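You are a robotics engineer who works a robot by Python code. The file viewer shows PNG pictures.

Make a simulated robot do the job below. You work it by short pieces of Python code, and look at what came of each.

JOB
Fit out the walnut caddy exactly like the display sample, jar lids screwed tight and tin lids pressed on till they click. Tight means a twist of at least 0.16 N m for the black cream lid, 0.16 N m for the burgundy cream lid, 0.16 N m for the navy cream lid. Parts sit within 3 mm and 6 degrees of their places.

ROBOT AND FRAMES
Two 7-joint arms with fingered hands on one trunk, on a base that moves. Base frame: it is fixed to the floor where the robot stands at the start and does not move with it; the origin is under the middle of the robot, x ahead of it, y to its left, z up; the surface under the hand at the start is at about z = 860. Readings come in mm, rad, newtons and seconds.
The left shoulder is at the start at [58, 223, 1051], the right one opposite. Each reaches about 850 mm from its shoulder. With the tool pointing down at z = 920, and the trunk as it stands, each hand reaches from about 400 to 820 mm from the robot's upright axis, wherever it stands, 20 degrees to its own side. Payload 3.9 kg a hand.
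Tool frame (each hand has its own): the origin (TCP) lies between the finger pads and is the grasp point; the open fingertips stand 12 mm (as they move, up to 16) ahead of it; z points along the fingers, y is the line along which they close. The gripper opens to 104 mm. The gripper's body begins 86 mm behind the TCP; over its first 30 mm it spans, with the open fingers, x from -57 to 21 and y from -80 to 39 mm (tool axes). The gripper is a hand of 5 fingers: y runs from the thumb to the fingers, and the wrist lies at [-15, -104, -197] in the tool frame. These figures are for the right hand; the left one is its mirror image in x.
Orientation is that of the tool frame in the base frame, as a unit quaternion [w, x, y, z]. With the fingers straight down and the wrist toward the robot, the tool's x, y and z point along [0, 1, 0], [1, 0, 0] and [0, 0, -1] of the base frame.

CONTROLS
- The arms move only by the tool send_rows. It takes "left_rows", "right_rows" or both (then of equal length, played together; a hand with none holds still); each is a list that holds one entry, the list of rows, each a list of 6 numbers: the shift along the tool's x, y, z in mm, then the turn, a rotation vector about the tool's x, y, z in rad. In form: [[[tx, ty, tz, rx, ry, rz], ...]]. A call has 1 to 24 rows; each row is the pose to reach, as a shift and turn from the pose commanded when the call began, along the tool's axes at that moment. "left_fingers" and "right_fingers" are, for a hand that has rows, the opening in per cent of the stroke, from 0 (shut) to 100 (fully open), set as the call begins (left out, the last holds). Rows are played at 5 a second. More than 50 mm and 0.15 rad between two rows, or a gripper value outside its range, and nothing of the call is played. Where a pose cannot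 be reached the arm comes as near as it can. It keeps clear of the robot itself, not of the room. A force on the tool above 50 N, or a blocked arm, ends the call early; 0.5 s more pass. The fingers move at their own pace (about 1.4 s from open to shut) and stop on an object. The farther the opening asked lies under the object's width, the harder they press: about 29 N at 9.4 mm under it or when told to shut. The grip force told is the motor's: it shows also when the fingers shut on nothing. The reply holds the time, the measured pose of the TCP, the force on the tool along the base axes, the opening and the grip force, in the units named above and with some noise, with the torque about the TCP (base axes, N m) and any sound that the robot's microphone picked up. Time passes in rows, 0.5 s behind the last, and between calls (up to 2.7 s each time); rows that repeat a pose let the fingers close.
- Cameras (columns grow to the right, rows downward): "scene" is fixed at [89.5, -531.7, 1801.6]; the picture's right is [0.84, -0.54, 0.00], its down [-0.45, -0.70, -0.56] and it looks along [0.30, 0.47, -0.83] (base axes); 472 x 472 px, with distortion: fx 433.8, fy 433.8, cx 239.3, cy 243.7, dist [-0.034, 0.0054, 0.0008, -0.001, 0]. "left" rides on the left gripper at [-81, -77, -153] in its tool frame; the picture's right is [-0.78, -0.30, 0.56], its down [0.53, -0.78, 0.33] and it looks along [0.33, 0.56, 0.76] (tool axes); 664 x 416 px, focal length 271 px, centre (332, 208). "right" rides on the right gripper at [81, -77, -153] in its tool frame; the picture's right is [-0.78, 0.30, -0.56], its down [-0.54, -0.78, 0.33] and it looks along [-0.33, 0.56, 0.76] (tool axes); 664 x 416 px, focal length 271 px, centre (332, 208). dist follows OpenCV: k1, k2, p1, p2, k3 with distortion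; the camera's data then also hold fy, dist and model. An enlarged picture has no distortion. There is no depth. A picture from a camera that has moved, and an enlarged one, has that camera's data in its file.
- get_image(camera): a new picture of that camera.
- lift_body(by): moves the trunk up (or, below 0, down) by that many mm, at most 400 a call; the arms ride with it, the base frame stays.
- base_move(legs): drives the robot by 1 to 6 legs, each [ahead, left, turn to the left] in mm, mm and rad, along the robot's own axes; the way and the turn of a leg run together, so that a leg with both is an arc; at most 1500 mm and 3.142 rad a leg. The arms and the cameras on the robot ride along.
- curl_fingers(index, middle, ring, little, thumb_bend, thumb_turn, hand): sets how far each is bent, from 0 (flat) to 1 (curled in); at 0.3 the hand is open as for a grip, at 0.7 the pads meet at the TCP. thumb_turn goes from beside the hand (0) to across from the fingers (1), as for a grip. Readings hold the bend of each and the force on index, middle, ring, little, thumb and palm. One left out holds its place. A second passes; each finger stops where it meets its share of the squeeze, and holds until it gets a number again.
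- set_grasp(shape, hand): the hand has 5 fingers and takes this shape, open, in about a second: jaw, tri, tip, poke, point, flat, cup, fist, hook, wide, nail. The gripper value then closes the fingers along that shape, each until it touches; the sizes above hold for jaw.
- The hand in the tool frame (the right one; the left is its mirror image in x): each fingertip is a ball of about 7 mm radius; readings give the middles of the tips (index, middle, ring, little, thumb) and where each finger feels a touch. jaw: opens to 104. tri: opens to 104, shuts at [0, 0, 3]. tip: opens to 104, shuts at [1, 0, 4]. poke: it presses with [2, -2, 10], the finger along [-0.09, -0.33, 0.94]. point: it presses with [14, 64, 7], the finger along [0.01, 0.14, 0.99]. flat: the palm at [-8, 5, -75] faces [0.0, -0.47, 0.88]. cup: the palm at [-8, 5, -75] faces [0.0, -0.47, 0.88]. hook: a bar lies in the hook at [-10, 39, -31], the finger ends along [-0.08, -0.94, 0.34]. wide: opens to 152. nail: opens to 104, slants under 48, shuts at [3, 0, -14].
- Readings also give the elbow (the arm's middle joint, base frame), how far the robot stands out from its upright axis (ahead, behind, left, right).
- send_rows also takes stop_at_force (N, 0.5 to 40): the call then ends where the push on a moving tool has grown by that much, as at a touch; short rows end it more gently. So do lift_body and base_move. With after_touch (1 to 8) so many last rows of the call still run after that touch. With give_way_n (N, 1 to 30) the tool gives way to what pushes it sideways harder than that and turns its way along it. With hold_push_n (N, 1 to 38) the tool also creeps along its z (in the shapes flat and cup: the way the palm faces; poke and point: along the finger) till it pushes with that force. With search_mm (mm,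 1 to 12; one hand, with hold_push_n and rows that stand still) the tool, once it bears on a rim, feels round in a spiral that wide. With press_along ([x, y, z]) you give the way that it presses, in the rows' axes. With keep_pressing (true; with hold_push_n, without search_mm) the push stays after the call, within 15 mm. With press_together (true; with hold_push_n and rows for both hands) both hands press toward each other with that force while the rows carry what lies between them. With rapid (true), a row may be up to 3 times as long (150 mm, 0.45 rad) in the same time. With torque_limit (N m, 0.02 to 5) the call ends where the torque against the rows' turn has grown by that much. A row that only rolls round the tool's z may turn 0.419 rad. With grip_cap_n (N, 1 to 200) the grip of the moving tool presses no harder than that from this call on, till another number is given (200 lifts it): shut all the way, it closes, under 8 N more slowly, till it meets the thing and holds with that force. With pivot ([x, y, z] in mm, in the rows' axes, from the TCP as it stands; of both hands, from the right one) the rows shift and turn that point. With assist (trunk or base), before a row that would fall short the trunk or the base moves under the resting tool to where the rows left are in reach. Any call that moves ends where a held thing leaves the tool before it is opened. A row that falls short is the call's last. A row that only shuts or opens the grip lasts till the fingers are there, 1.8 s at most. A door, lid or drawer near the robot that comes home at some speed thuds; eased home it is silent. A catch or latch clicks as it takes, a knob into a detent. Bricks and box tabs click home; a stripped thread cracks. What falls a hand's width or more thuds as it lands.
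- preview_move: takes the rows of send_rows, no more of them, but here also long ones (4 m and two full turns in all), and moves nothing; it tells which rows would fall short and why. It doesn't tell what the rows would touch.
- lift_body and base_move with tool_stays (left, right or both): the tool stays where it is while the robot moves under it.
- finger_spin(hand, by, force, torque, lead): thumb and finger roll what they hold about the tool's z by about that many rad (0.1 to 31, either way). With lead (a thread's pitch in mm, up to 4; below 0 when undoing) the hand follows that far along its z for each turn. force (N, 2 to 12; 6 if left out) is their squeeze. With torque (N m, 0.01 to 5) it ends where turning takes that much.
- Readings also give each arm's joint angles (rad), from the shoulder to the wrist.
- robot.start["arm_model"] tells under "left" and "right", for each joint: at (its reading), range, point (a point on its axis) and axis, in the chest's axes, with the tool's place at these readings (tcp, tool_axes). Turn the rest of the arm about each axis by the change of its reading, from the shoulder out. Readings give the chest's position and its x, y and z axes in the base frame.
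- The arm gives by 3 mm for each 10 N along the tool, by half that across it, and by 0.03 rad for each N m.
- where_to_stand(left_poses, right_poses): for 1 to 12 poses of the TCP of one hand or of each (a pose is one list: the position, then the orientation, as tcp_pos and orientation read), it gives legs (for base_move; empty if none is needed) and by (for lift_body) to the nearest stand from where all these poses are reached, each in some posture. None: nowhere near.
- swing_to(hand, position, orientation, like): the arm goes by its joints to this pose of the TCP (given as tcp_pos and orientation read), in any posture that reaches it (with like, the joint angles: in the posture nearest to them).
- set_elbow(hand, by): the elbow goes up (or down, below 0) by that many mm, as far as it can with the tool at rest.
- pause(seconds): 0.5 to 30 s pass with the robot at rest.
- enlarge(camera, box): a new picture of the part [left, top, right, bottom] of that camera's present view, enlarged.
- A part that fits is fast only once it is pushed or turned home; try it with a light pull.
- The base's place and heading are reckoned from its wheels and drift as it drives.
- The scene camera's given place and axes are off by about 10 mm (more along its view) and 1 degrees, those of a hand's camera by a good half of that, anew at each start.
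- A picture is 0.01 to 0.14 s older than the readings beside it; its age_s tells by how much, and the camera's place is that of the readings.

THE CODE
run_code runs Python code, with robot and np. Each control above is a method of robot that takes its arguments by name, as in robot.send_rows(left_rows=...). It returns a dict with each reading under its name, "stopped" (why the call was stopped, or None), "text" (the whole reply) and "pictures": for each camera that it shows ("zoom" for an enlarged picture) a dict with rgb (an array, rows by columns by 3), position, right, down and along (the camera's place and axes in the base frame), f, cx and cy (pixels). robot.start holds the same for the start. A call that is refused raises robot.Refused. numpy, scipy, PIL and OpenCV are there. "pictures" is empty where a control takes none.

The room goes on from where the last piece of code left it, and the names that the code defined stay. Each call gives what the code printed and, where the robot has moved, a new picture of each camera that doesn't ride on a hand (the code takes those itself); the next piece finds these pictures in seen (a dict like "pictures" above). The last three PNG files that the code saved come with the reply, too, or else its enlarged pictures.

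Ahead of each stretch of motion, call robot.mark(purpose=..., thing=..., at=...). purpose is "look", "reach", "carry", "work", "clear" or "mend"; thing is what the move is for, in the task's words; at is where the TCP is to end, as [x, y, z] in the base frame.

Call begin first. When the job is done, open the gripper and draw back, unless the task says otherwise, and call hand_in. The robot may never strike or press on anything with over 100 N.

Request:
begin()

```text
The code runs in /workdir/runs/start0.
time: 0.0
left_tcp_pos: [565.8, 79.3, 1093.1]
left_orientation: [-0.002, 0.707, 0.707, 0.0]
left_force: [-0.2, 0.2, 0.1]
left_ft_torque: [0.01, -0.01, 0.01]
left_gripper_width: 103.9
left_finger_force: 0.1
left_shape: jaw
left_bend: [0.3, 0.3, 0.3, 0.3, 0.3, 0.97]
left_finger forces: [0.0, 0.0, 0.0, 0.0, 0.0, 0.1]
left_fingertips: [[-5.5, 58.4, 3.2], [10.8, 58.8, 3.4], [27.3, 59.9, 0.7], [42.8, 57.7, -19.4], [0.3, -59.0, 2.5]]
left_joint angles: [1.791, 0.274, -0.817, 1.515, 0.899, -2.011, 0.86]
left_elbow: [375.6, 296.5, 1079.9]
right_tcp_pos: [396.0, -289.1, 1142.0]
right_orientation: [-0.001, 0.707, 0.707, -0.001]
right_force: [-0.2, -0.2, -0.3]
right_ft_torque: [-0.02, 0.01, 0.0]
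right_gripper_width: 103.5
right_finger_force: 0.0
right_shape: jaw
right_bend: [0.3, 0.3, 0.3, 0.3, 0.3, 0.97]
right_finger forces: [0.0, 0.0, 0.0, 0.1, 0.0, 0.1]
right_fingertips: [[5.4, 57.3, 3.3], [-11.8, 59.0, 3.6], [-27.8, 58.7, 0.3], [-42.7, 56.9, -18.9], [-0.2, -59.2, 1.6]]
right_joint angles: [0.288, 2.255, 0.515, 1.979, 2.077, -1.25, 0.675]
right_elbow: [49.9, -472.5, 1266.8]
trunk travel left (down, up): [-175.0, 216.0]
robot x, y, heading: [3.8, 1.8, 0.002]
stands out: [642.0, 424.0, 373.0, 553.0]
chest position: [20.3, -1.5, 1056.3]
chest axes: [[0.9858, 0.0002, -0.1679], [0.0, 1.0, 0.0011], [0.1679, -0.0011, 0.9858]]
at 0 s; pictures: scene
```

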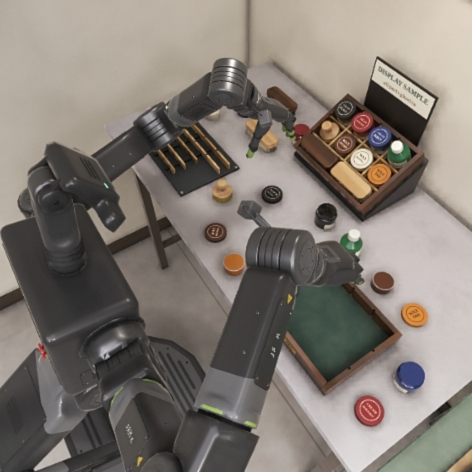

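```python
import numpy as np, cv2
from PIL import Image
print({k:(v if k not in('pictures','text') else '...') for k,v in robot.start.items()})
for c in ['left','right']:
    r=robot.get_image(camera=c)
    p=r['pictures'][c]
    print({k:v for k,v in p.items() if k!='rgb'})
    Image.fromarray(p['rgb']).resize((1328,832),Image.LANCZOS).save(f'{c}.png')
r=robot.enlarge(camera='scene',box=[280,50,450,220])
p=r['pictures']['zoom']; print({k:v for k,v in p.items() if k!='rgb'}, p['rgb'].shape)
Image.fromarray(p['rgb']).save('z.png')
```

```text
{'stopped': None, 'text': '...', 'time': 0.0, 'left_tcp_pos': [565.8, 79.3, 1093.1], 'left_orientation': [-0.002, 0.707, 0.707, 0.0], 'left_force': [-0.2, 0.2, 0.1], 'left_ft_torque': [0.01, -0.01, 0.01], 'left_gripper_width': 103.9, 'left_finger_force': 0.1, 'left_shape': 'jaw', 'left_bend': [0.3, 0.3, 0.3, 0.3, 0.3, 0.97], 'left_finger forces': [0.0, 0.0, 0.0, 0.0, 0.0, 0.1], 'left_fingertips': [[-5.5, 58.4, 3.2], [10.8, 58.8, 3.4], [27.3, 59.9, 0.7], [42.8, 57.7, -19.4], [0.3, -59.0, 2.5]], 'left_joint angles': [1.791, 0.274, -0.817, 1.515, 0.899, -2.011, 0.86], 'left_elbow': [375.6, 296.5, 1079.9], 'right_tcp_pos': [396.0, -289.1, 1142.0], 'right_orientation': [-0.001, 0.707, 0.707, -0.001], 'right_force': [-0.2, -0.2, -0.3], 'right_ft_torque': [-0.02, 0.01, 0.0], 'right_gripper_width': 103.5, 'right_finger_force': 0.0, 'right_shape': 'jaw', 'right_bend': [0.3, 0.3, 0.3, 0.3, 0.3, 0.97], 'right_finger forces': [0.0, 0.0, 0.0, 0.1, 0.0, 0.1], 'right_fingertips': [[5.4, 57.3, 3.3], [-11.8, 59.0, 3.6], [-27.8, 58.7, 0.3], [-42.7, 56.9, -18.9], [-0.2, -59.2, 1.6]], 'right_joint angles': [0.288, 2.255, 0.515, 1.979, 2.077, -1.25, 0.675], 'right_elbow': [49.9, -472.5, 1266.8], 'trunk travel left (down, up)': [-175.0, 216.0], 'robot x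, y, heading': [3.8, 1.8, 0.002], 'stands out': [642.0, 424.0, 373.0, 553.0], 'chest position': [20.3, -1.5, 1056.3], 'chest axes': [[0.9858, 0.0002, -0.1679], [0.0, 1.0, 0.0011], [0.1679, -0.0011, 0.9858]], 'pictures': '...', 'arm_model': {'left': {'at': [1.79123, 0.27367, -0.81716, 1.51425, 0.89919, -2.01097, 0.86045], 'range': [[-1.15192, 2.96706], [-0.40143, 2.56563], [-2.56563, 2.56563], [0.03491, 2.51327], [-2.86234, 2.86234], [-2.00713, 2.00713], [-3.00197, 3.00197]], 'point': [[38.5, 154.7, 0.3], [38.5, 224.2, 0.2], [130.8, 250.8, 21.0], [347.0, 298.7, 83.7], [374.9, 238.6, 157.1], [394.3, 97.8, 305.6], [434.3, 97.7, 267.9]], 'axis': [[-0.0002, -1.0, 0.0011], [-0.22, 0.0011, 0.9755], [-0.9392, -0.2703, -0.2116], [0.3407, -0.6596, -0.67], [-0.0946, 0.685, -0.7224], [-0.5202, -0.6527, -0.5508], [-0.7276, 0.0009, 0.686]], 'slides': [False, False, False, False, False, False, False], 'tcp': [530.4, 82.5, 128.8], 'tool_axes': [[0.0001, 1.0, -0.0013], [0.9858, 0.0001, 0.1682], [0.1682, -0.0013, -0.9858]]}, 'right': {'at': [0.28798, 2.25549, 0.5147, 1.97885, 2.07729, -1.25053, 0.67474], 'range': [[-1.15192, 2.96706], [-0.40143, 2.56563], [-2.56563, 2.56563], [0.03491, 2.51327], [-2.86234, 2.86234], [-2.00713, 2.00713], [-3.00197, 3.00197]], 'point': [[38.4, -152.4, 0.6], [38.4, -221.9, 0.7], [20.6, -298.0, 60.3], [-6.3, -469.2, 211.8], [67.5, -423.5, 259.0], [219.2, -301.5, 325.3], [259.2, -301.5, 287.5]], 'axis': [[-0.0002, -1.0, 0.0011], [-0.9584, -0.0001, -0.2854], [-0.1806, -0.774, 0.6069], [-0.6642, 0.5511, 0.5052], [0.7376, 0.5934, 0.3224], [0.4289, -0.7804, 0.455], [0.7272, -0.0005, -0.6864]], 'slides': [False, False, False, False, False, False, False], 'tcp': [355.3, -286.7, 148.3], 'tool_axes': [[-0.0001, 1.0, -0.0009], [0.9858, 0.0003, 0.1677], [0.1677, -0.0009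, -0.9858]]}}}
{'position': array([ 4.8980e+02, -6.0000e-01,  1.2469e+03]), 'right': array([-0.2975, -0.7748, -0.5578]), 'down': array([-0.7771,  0.5359, -0.33  ]), 'along': array([ 0.5547,  0.3353, -0.7616]), 'f': 271.3, 'cx': 332.0, 'cy': 208.0, 'age_s': 0.118}
{'position': array([ 320.8, -208.6, 1294.8]), 'right': array([ 0.2985, -0.7759,  0.5558]), 'down': array([-0.7773, -0.5355, -0.3302]), 'along': array([ 0.5539, -0.3334, -0.763 ]), 'f': 271.3, 'cx': 332.0, 'cy': 208.0, 'age_s': 0.127}
{'position': array([  89.5, -531.7, 1801.6]), 'right': array([ 0.8416, -0.5402,  0.    ]), 'down': array([-0.4462, -0.6952, -0.5636]), 'along': array([ 0.3044,  0.4743, -0.8261]), 'f': 1180.2, 'cx': -111.0, 'cy': 536.1, 'age_s': 0.129} (472, 472, 3)
at 0 s; pictures: left.png, right.png, z.png
```

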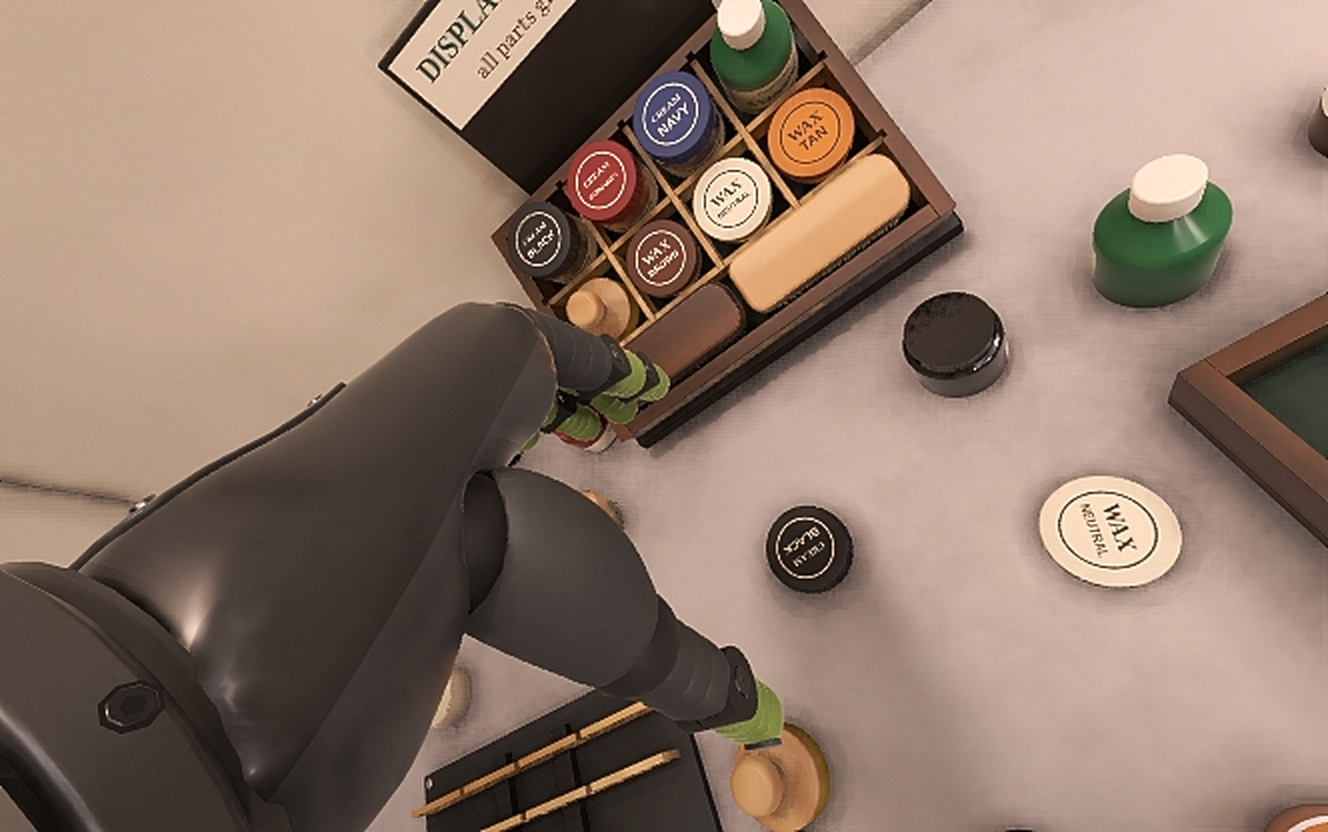

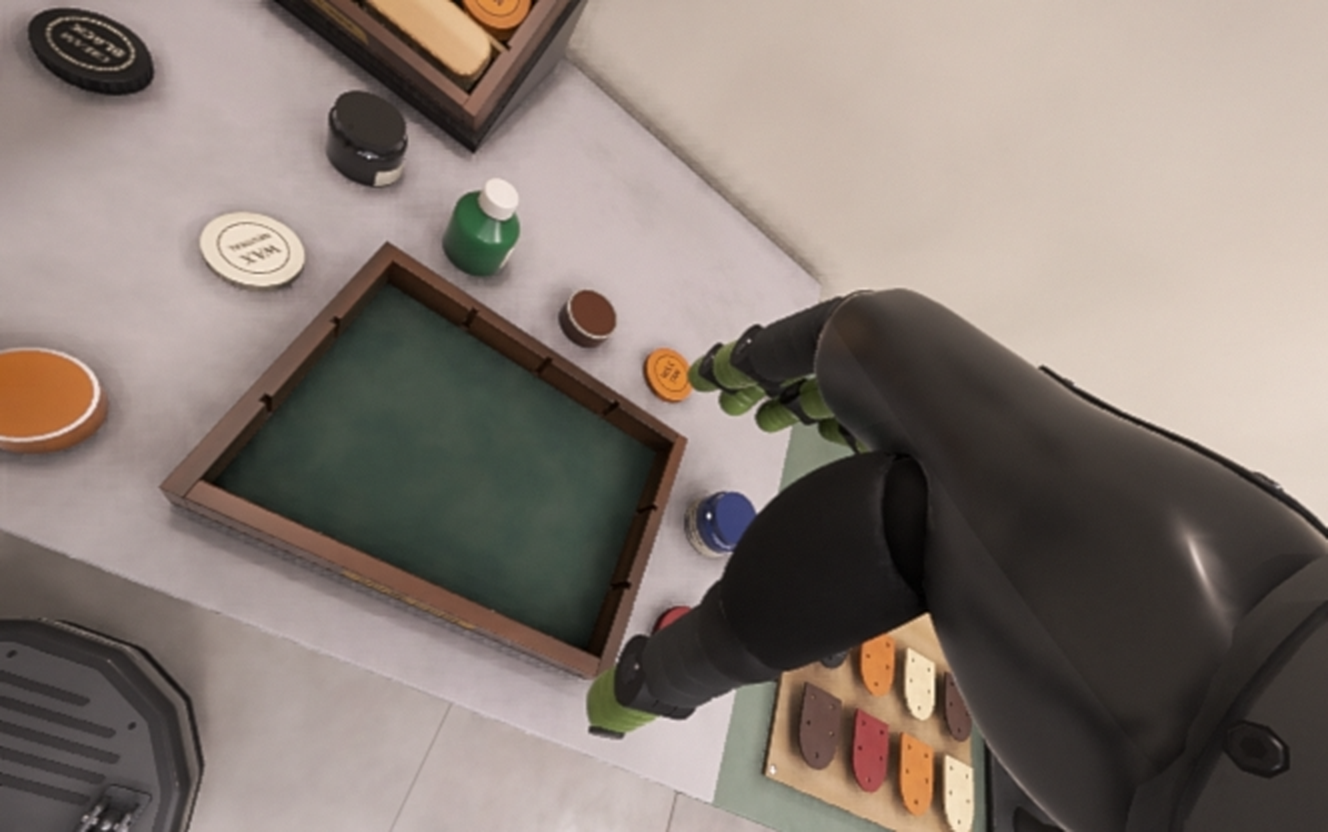

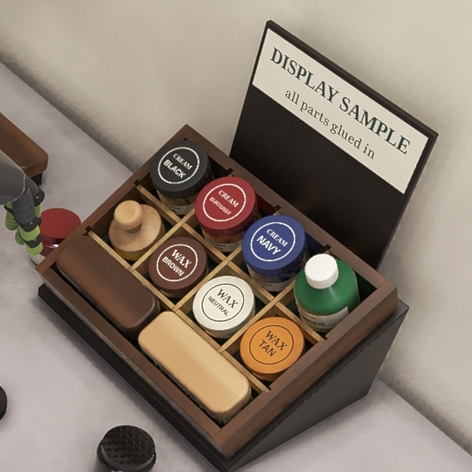

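```python
def zoom(cam,box,name,scale=2):
    r=robot.enlarge(camera=cam,box=box)
    p=r['pictures']['zoom']
    im=Image.fromarray(p['rgb'])
    if scale!=1: im=im.resize((im.width*scale,im.height*scale),Image.LANCZOS)
    im.save(name)
    return p
Z={}
Z['rack']=zoom('scene',[140,100,250,210],'a.png')
Z['left']=zoom('scene',[190,50,320,180],'b.png')
Z['mid']=zoom('scene',[190,160,320,290],'c.png')
```

```text
at 0 s; pictures: a.png, b.png, c.png
```

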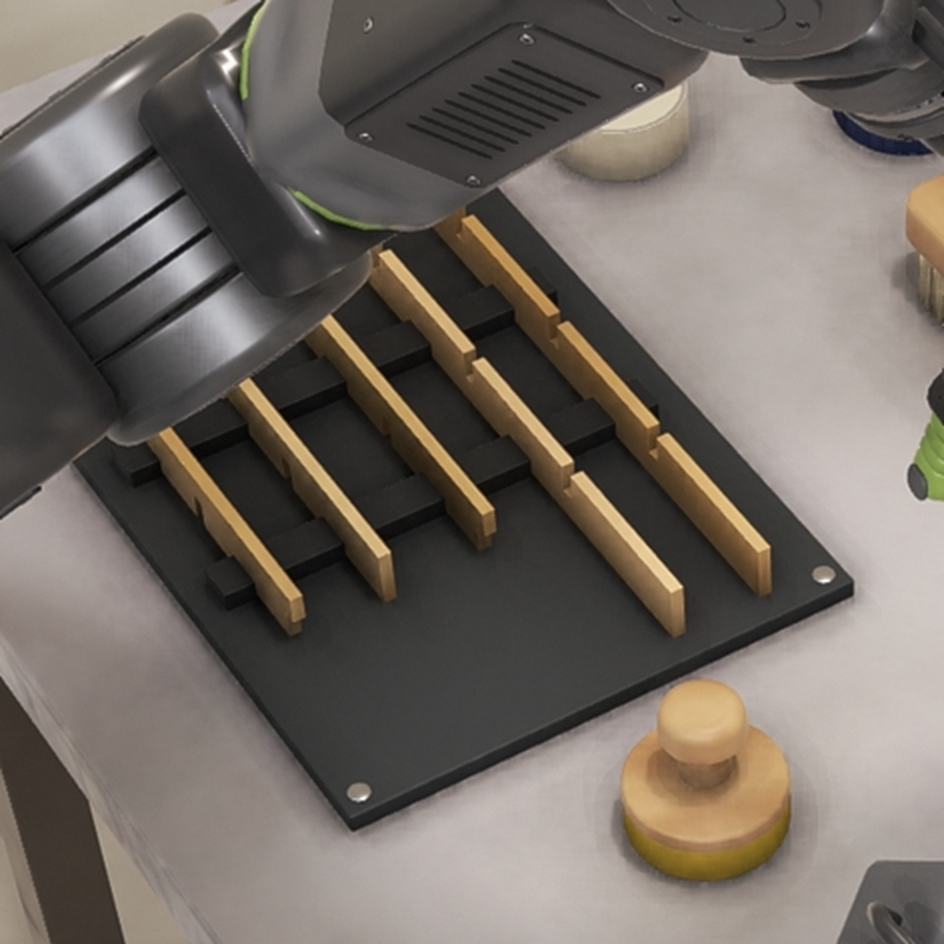

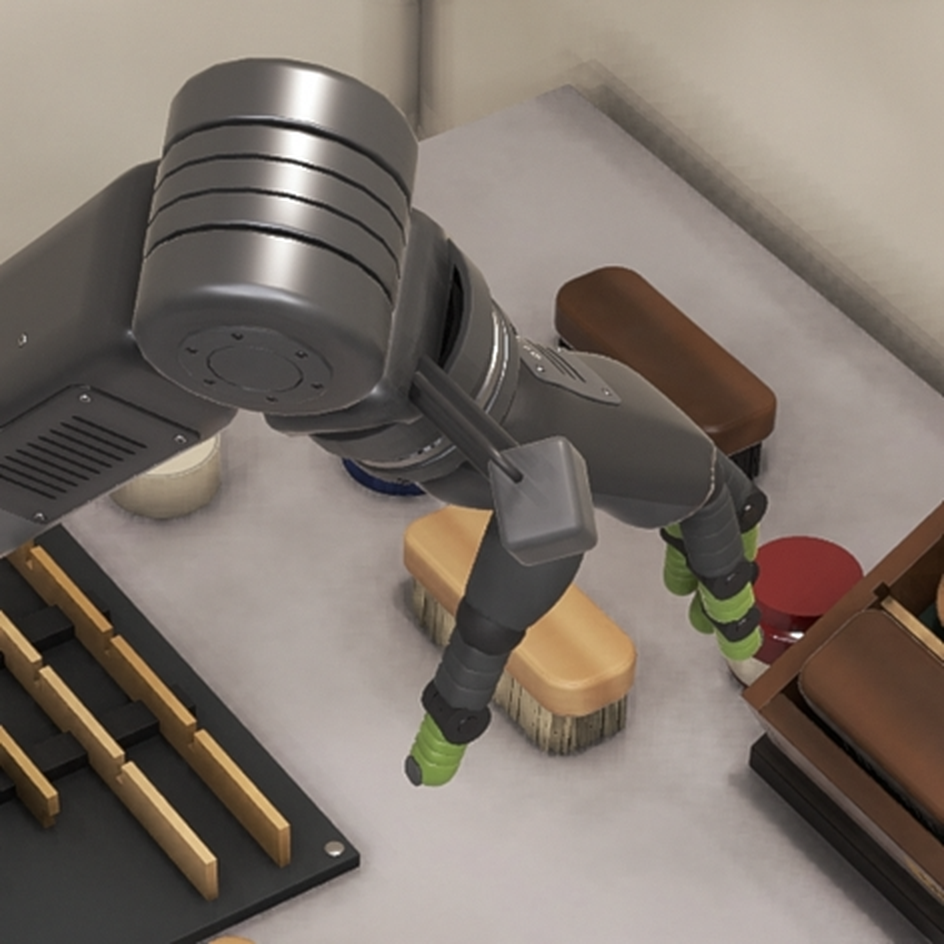

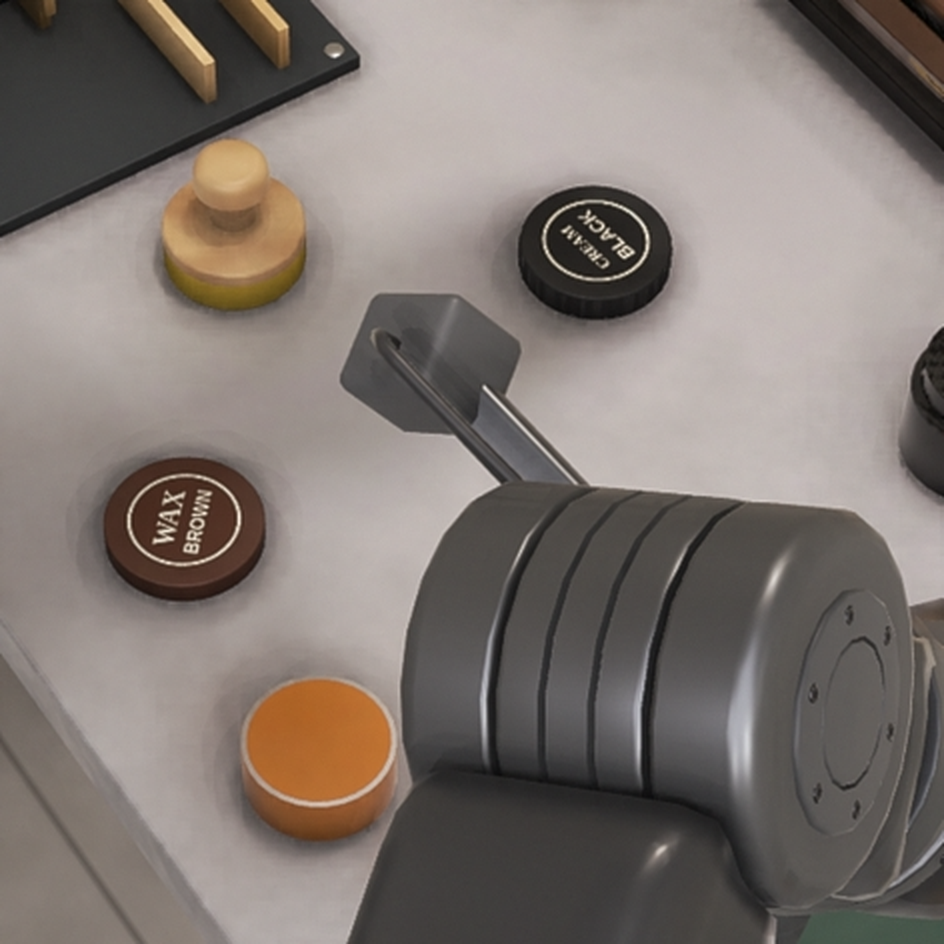

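```python
Z['sample']=zoom('scene',[290,80,430,220],'a.png')
Z['right']=zoom('scene',[280,260,450,430],'b.png')
Z['mid2']=zoom('scene',[290,190,420,320],'c.png')
```

```text
at 0 s; pictures: a.png, b.png, c.png
```

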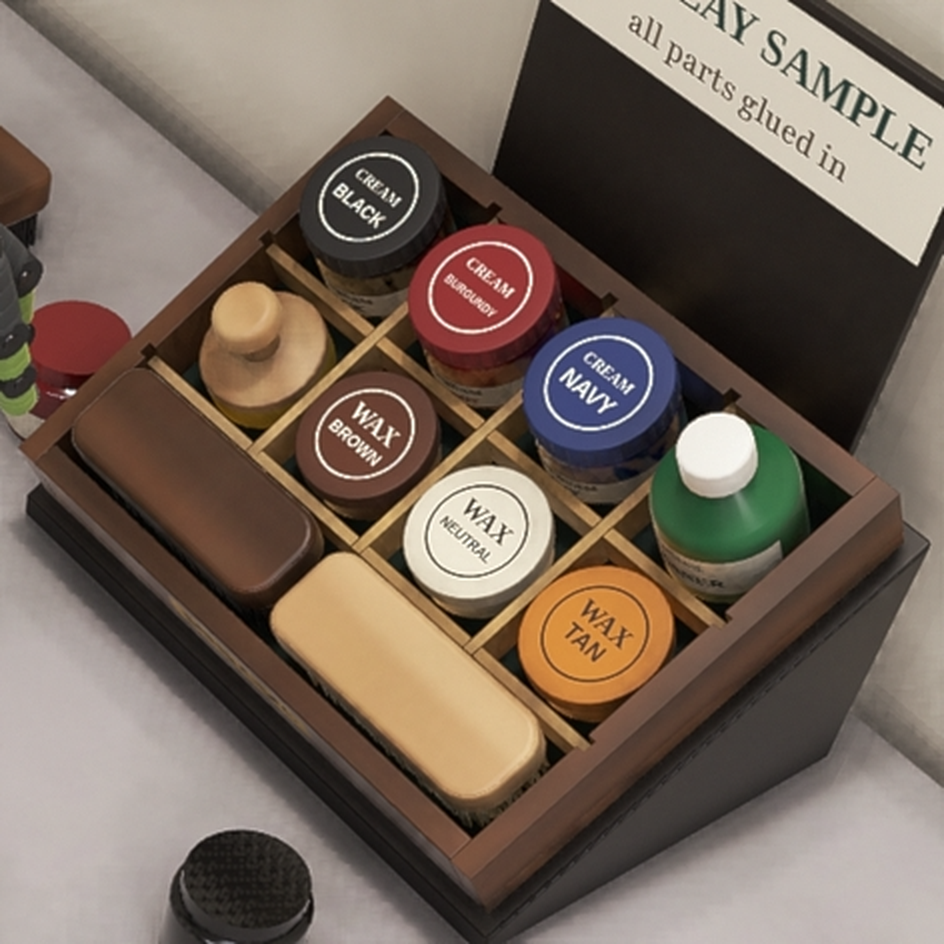

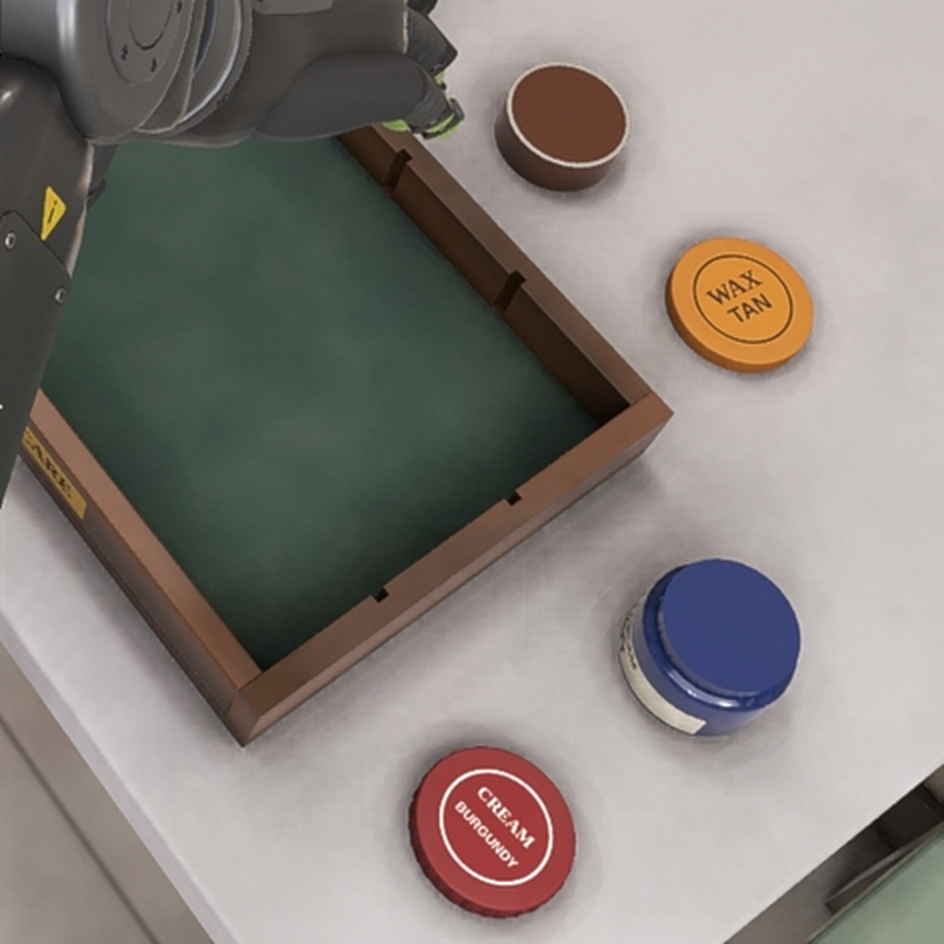

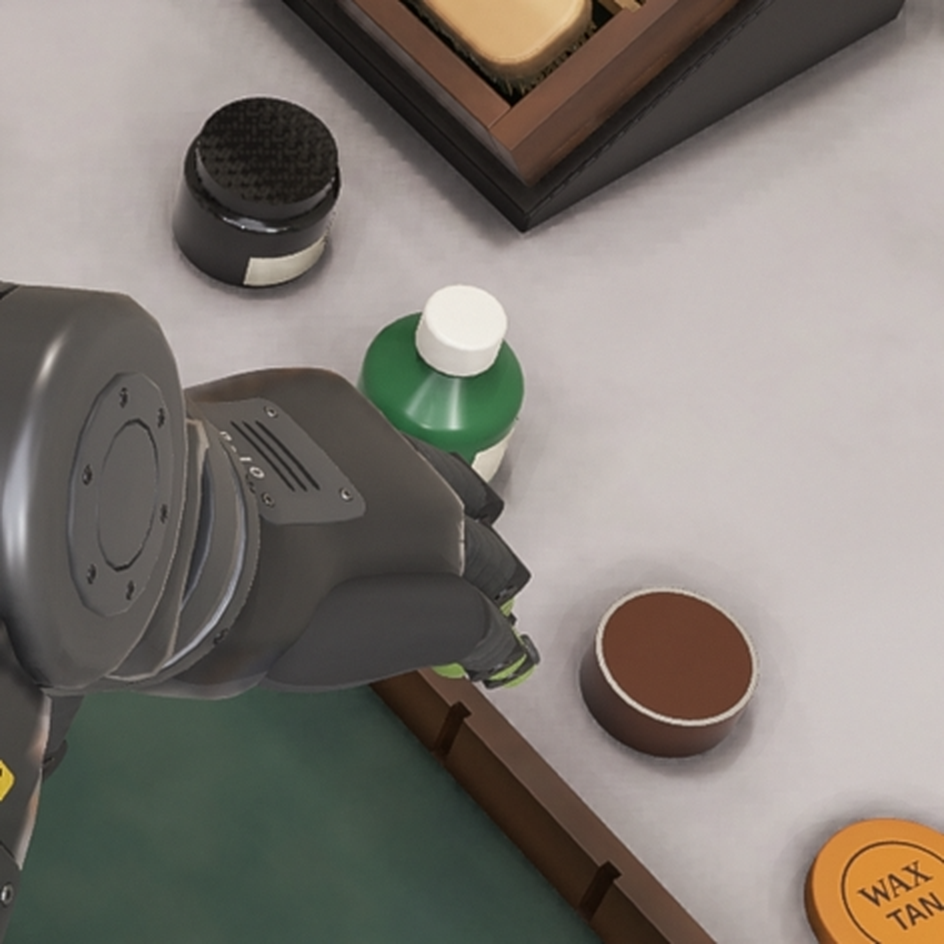

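```python
import pickle, os, json
from scipy.spatial.transform import Rotation as Rot
from scipy.optimize import least_squares
np.set_printoptions(precision=3,suppress=True,linewidth=160)
S0=robot.get_image(camera='scene'); print(S0.keys())
P0={'scene':S0['pictures']['scene']}
print({k:v for k,v in P0['scene'].items() if k!='rgb'})
for c in ['left','right']:
    P0[c]=robot.get_image(camera=c)['pictures'][c]
def camR(p): 
    M=np.array([p['right'],p['down'],p['along']],float).T
    u,s,vt=np.linalg.svd(M); return u@vt
def proj(p,X):
    X=np.asarray(X,float); Y=(X-p['position'])@camR(p)
    x=Y[...,0]/Y[...,2]; y=Y[...,1]/Y[...,2]
    if p.get('dist') is not None:
        k1,k2,p1,p2,k3=p['dist']; r2=x*x+y*y; f=1+k1*r2+k2*r2*r2+k3*r2**3
        x,y=x*f+2*p1*x*y+p2*(r2+2*x*x), y*f+p1*(r2+2*y*y)+2*p2*x*y
    return np.stack([p['f']*x+p['cx'],p.get('fy',p['f'])*y+p['cy']],-1)
def ray(p,uv):
    uv=np.asarray(uv,float); x=(uv[...,0]-p['cx'])/p['f']; y=(uv[...,1]-p['cy'])/p.get('fy',p['f'])
    if p.get('dist') is not None:
        k1,k2,p1,p2,k3=p['dist']; xd,yd=x.copy(),y.copy()
        for i in range(10):
            r2=x*x+y*y; f=1+k1*r2+k2*r2*r2+k3*r2**3
            x=(xd-(2*p1*x*y+p2*(r2+2*x*x)))/f; y=(yd-(p1*(r2+2*y*y)+2*p2*x*y))/f
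    d=np.stack([x,y,np.ones_like(x)],-1)@camR(p).T
    return d/np.linalg.norm(d,axis=-1,keepdims=True)
def hit(p,uv,z):
    d=ray(p,uv); t=(z-p['position'][2])/d[...,2]
    return p['position']+d*t[...,None]
def ortho(p,xr,yr,z,s=1.0,grid=50):
    xs=np.arange(xr[1],xr[0],-1/s); ys=np.arange(yr[1],yr[0],-1/s)
    Xg,Yg=np.meshgrid(xs,ys,indexing='ij')
    uv=proj(p,np.stack([Xg,Yg,np.full_like(Xg,z)],-1)).astype(np.float32)
    im=cv2.remap(np.ascontiguousarray(p['rgb']),uv[...,0],uv[...,1],cv2.INTER_CUBIC)
    if grid:
        for x in range(int(np.ceil(xr[0]/grid))*grid,int(xr[1]),grid):
            r=int(round((xr[1]-x)*s)); cv2.line(im,(0,r),(12,r),(255,255,0),1); cv2.putText(im,str(x),(14,r+4),0,0.4,(255,255,0),1)
        for y in range(int(np.ceil(yr[0]/grid))*grid,int(yr[1]),grid):
            c=int(round((yr[1]-y)*s)); cv2.line(im,(c,0),(c,12),(255,255,0),1); cv2.putText(im,str(y),(c-12,24),0,0.4,(255,255,0),1)
        for x in range(int(np.ceil(xr[0]/grid))*grid,int(xr[1]),grid):
            for y in range(int(np.ceil(yr[0]/grid))*grid,int(yr[1]),grid):
                cv2.circle(im,(int(round((yr[1]-y)*s)),int(round((xr[1]-x)*s))),1,(0,255,255),-1)
    return im
for c,n in zip(['scene','left','right'],'abc'):
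    Image.fromarray(ortho(P0[c],[200,1000],[-700,700],860,1.0)).save(n+'.png')
```

```text
dict_keys(['stopped', 'text', 'taken', 'pictures'])
{'position': array([  89.5, -531.7, 1801.6]), 'right': array([ 0.842, -0.54 ,  0.   ]), 'down': array([-0.446, -0.695, -0.564]), 'along': array([ 0.304,  0.474, -0.826]), 'f': 433.8, 'cx': 239.3, 'cy': 243.7, 'fy': 433.8, 'dist': array([-0.034,  0.005,  0.001, -0.001,  0.   ]), 'model': 'radial', 'age_s': 0.129}
at 0 s; pictures: a.png, b.png, c.png
```

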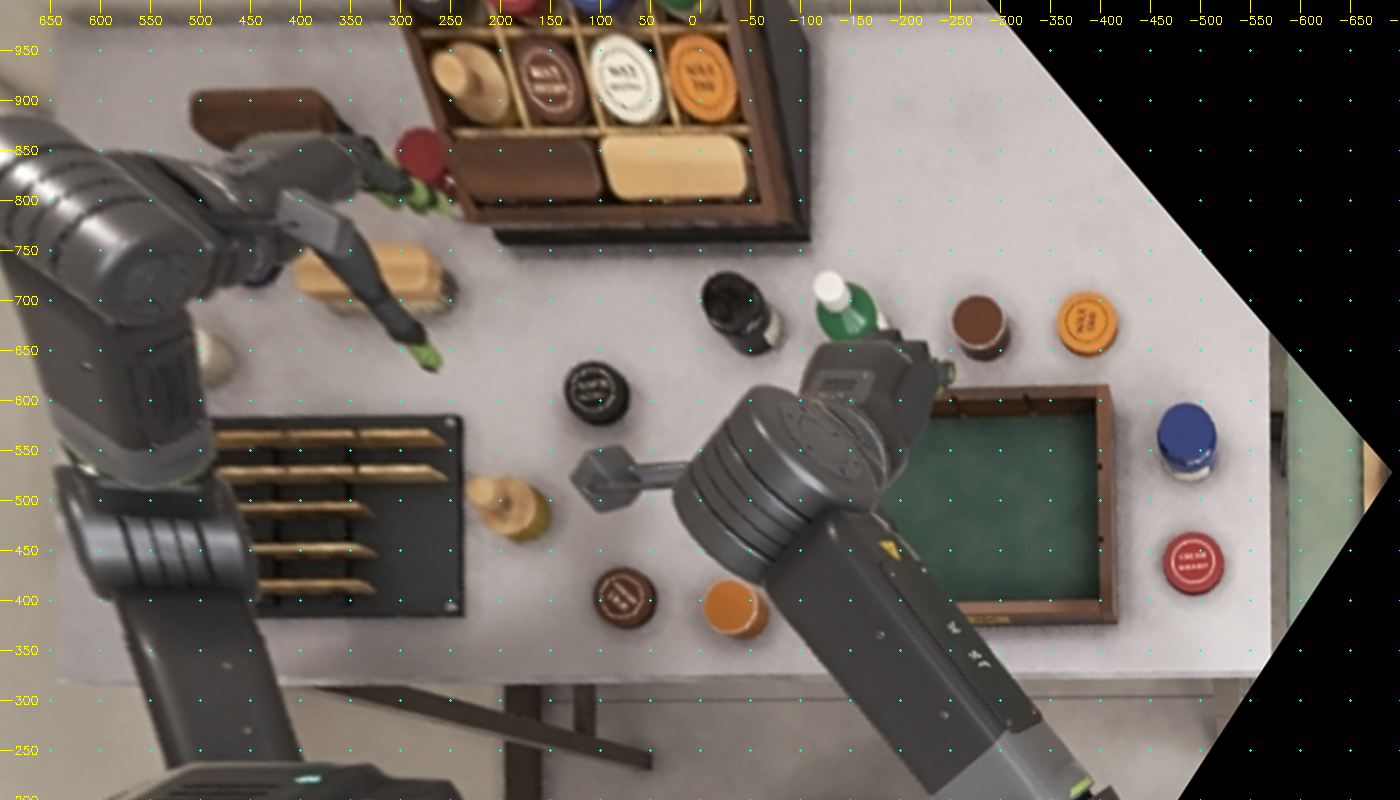

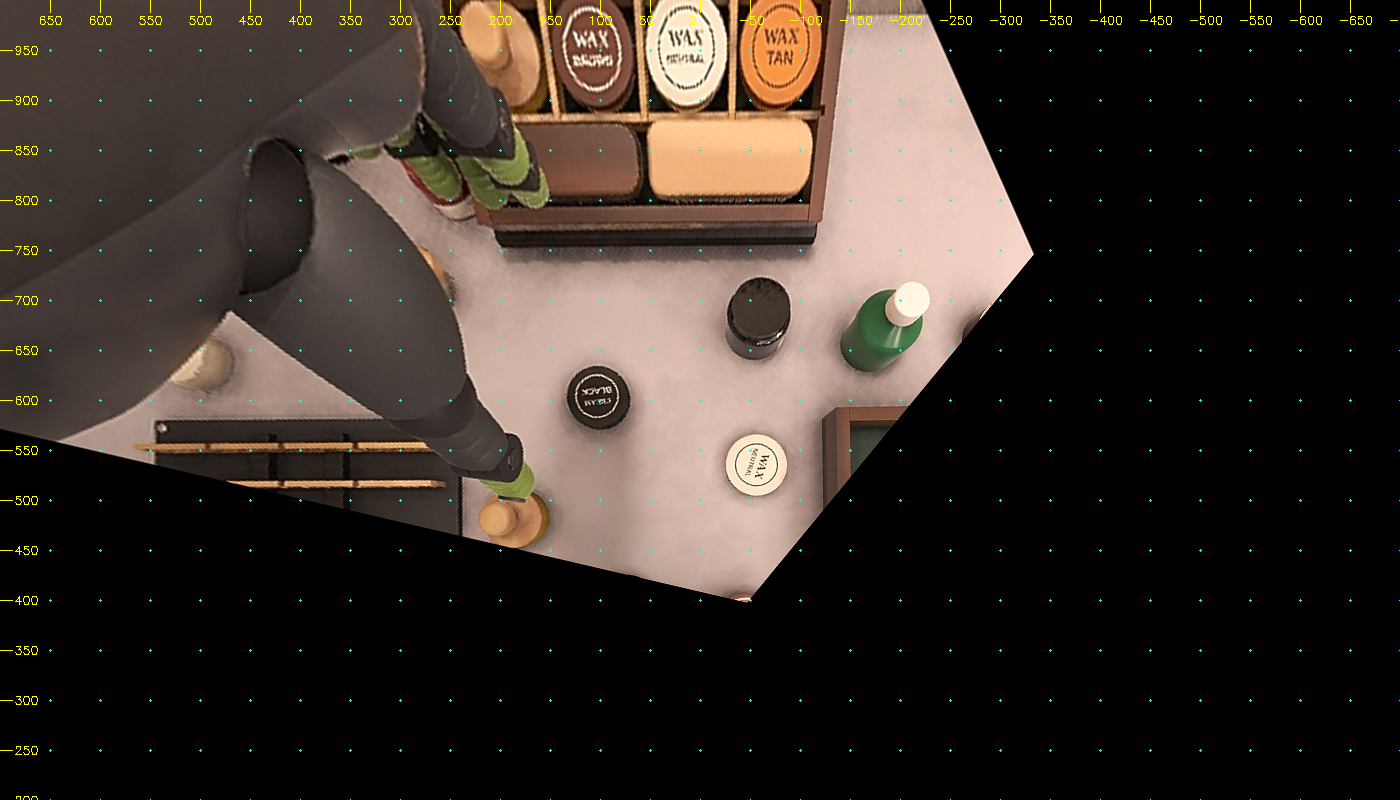

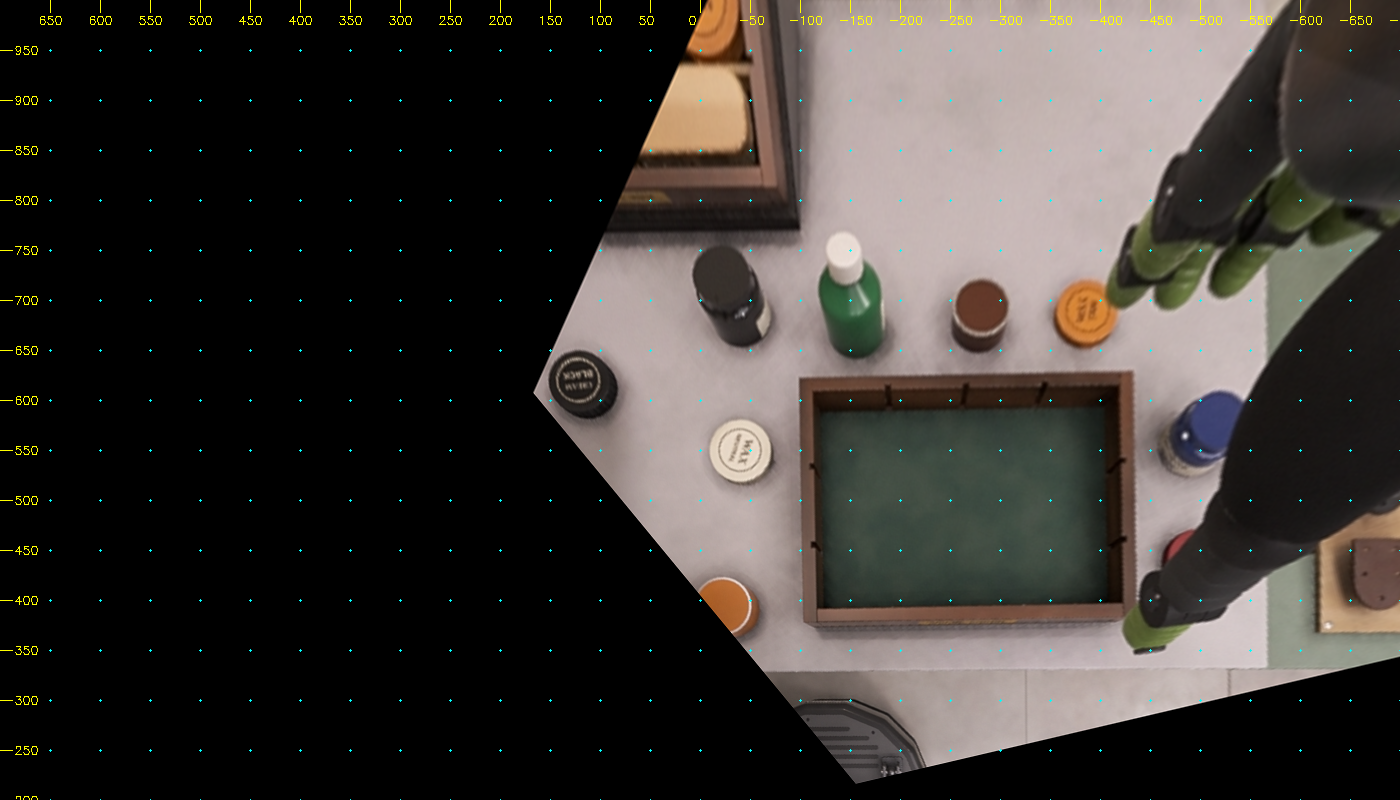

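```python
import time, datetime
print(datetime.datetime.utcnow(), os.cpu_count())
t=time.time(); r=robot.enlarge(camera='right',box=[70,110,350,340]); print(time.time()-t, r['pictures']['zoom']['rgb'].shape, r['text'], r['taken'])
p=r['pictures']['zoom']; print({k:v for k,v in p.items() if k!='rgb'})
t=time.time(); r=robot.enlarge(camera='right',box=[150,110,260,180]); print(time.time()-t, r['pictures']['zoom']['rgb'].shape)
p=r['pictures']['zoom']; print({k:v for k,v in p.items() if k!='rgb'})
Image.fromarray(p['rgb']).resize((p['rgb'].shape[1]*2,p['rgb'].shape[0]*2),Image.LANCZOS).save('a.png')
zoom('left',[200,330,370,416],'b.png')
zoom('scene',[150,135,215,200],'c.png')
print([m for m in dir(robot) if not m.startswith('_')])
```

```text
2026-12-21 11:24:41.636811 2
Traceback (most recent call last):
  File "code5", line 4, in <module>
    t=time.time(); r=robot.enlarge(camera='right',box=[70,110,350,340]); print(time.time()-t, r['pictures']['zoom']['rgb'].shape, r['text'], r['taken'])
                                                                                                                                             ~^^^^^^^^^
KeyError: 'taken'
at 0 s; pictures: 014_zoom.png
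```

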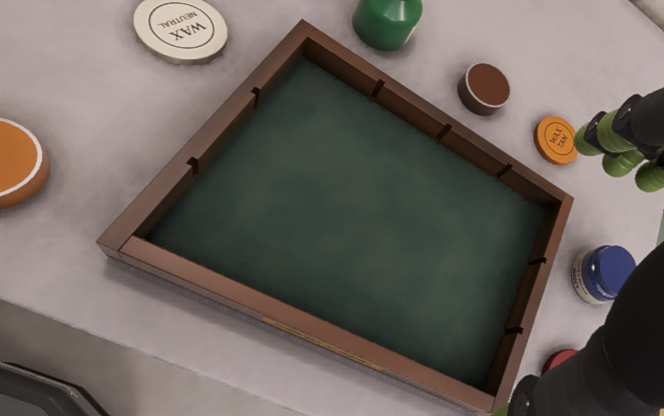

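```python
t=time.time(); r=robot.enlarge(camera='right',box=[150,110,260,180]); print(time.time()-t, r['pictures']['zoom']['rgb'].shape, r.keys(), r['text'])
p=r['pictures']['zoom']; print({k:v for k,v in p.items() if k!='rgb'})
Image.fromarray(p['rgb']).resize((p['rgb'].shape[1]*2,p['rgb'].shape[0]*2),Image.LANCZOS).save('a.png')
zoom('left',[200,330,370,416],'b.png')
zoom('scene',[150,135,215,200],'c.png')
print([m for m in dir(robot) if not m.startswith('_')])
```

```text
0.6867494583129883 (416, 664, 3) dict_keys(['stopped', 'text', '5.94 times; it has an f, cx and cy of its own', 'pictures']) 5.94 times; it has an f, cx and cy of its own
{'position': array([ 320.8, -208.6, 1294.8]), 'right': array([ 0.298, -0.776,  0.556]), 'down': array([-0.777, -0.535, -0.33 ]), 'along': array([ 0.554, -0.333, -0.763]), 'f': 1612.4, 'cx': 1086.7, 'cy': 582.4, 'age_s': 0.127}
['Refused', 'start']
at 0 s; pictures: a.png, b.png, c.png
```

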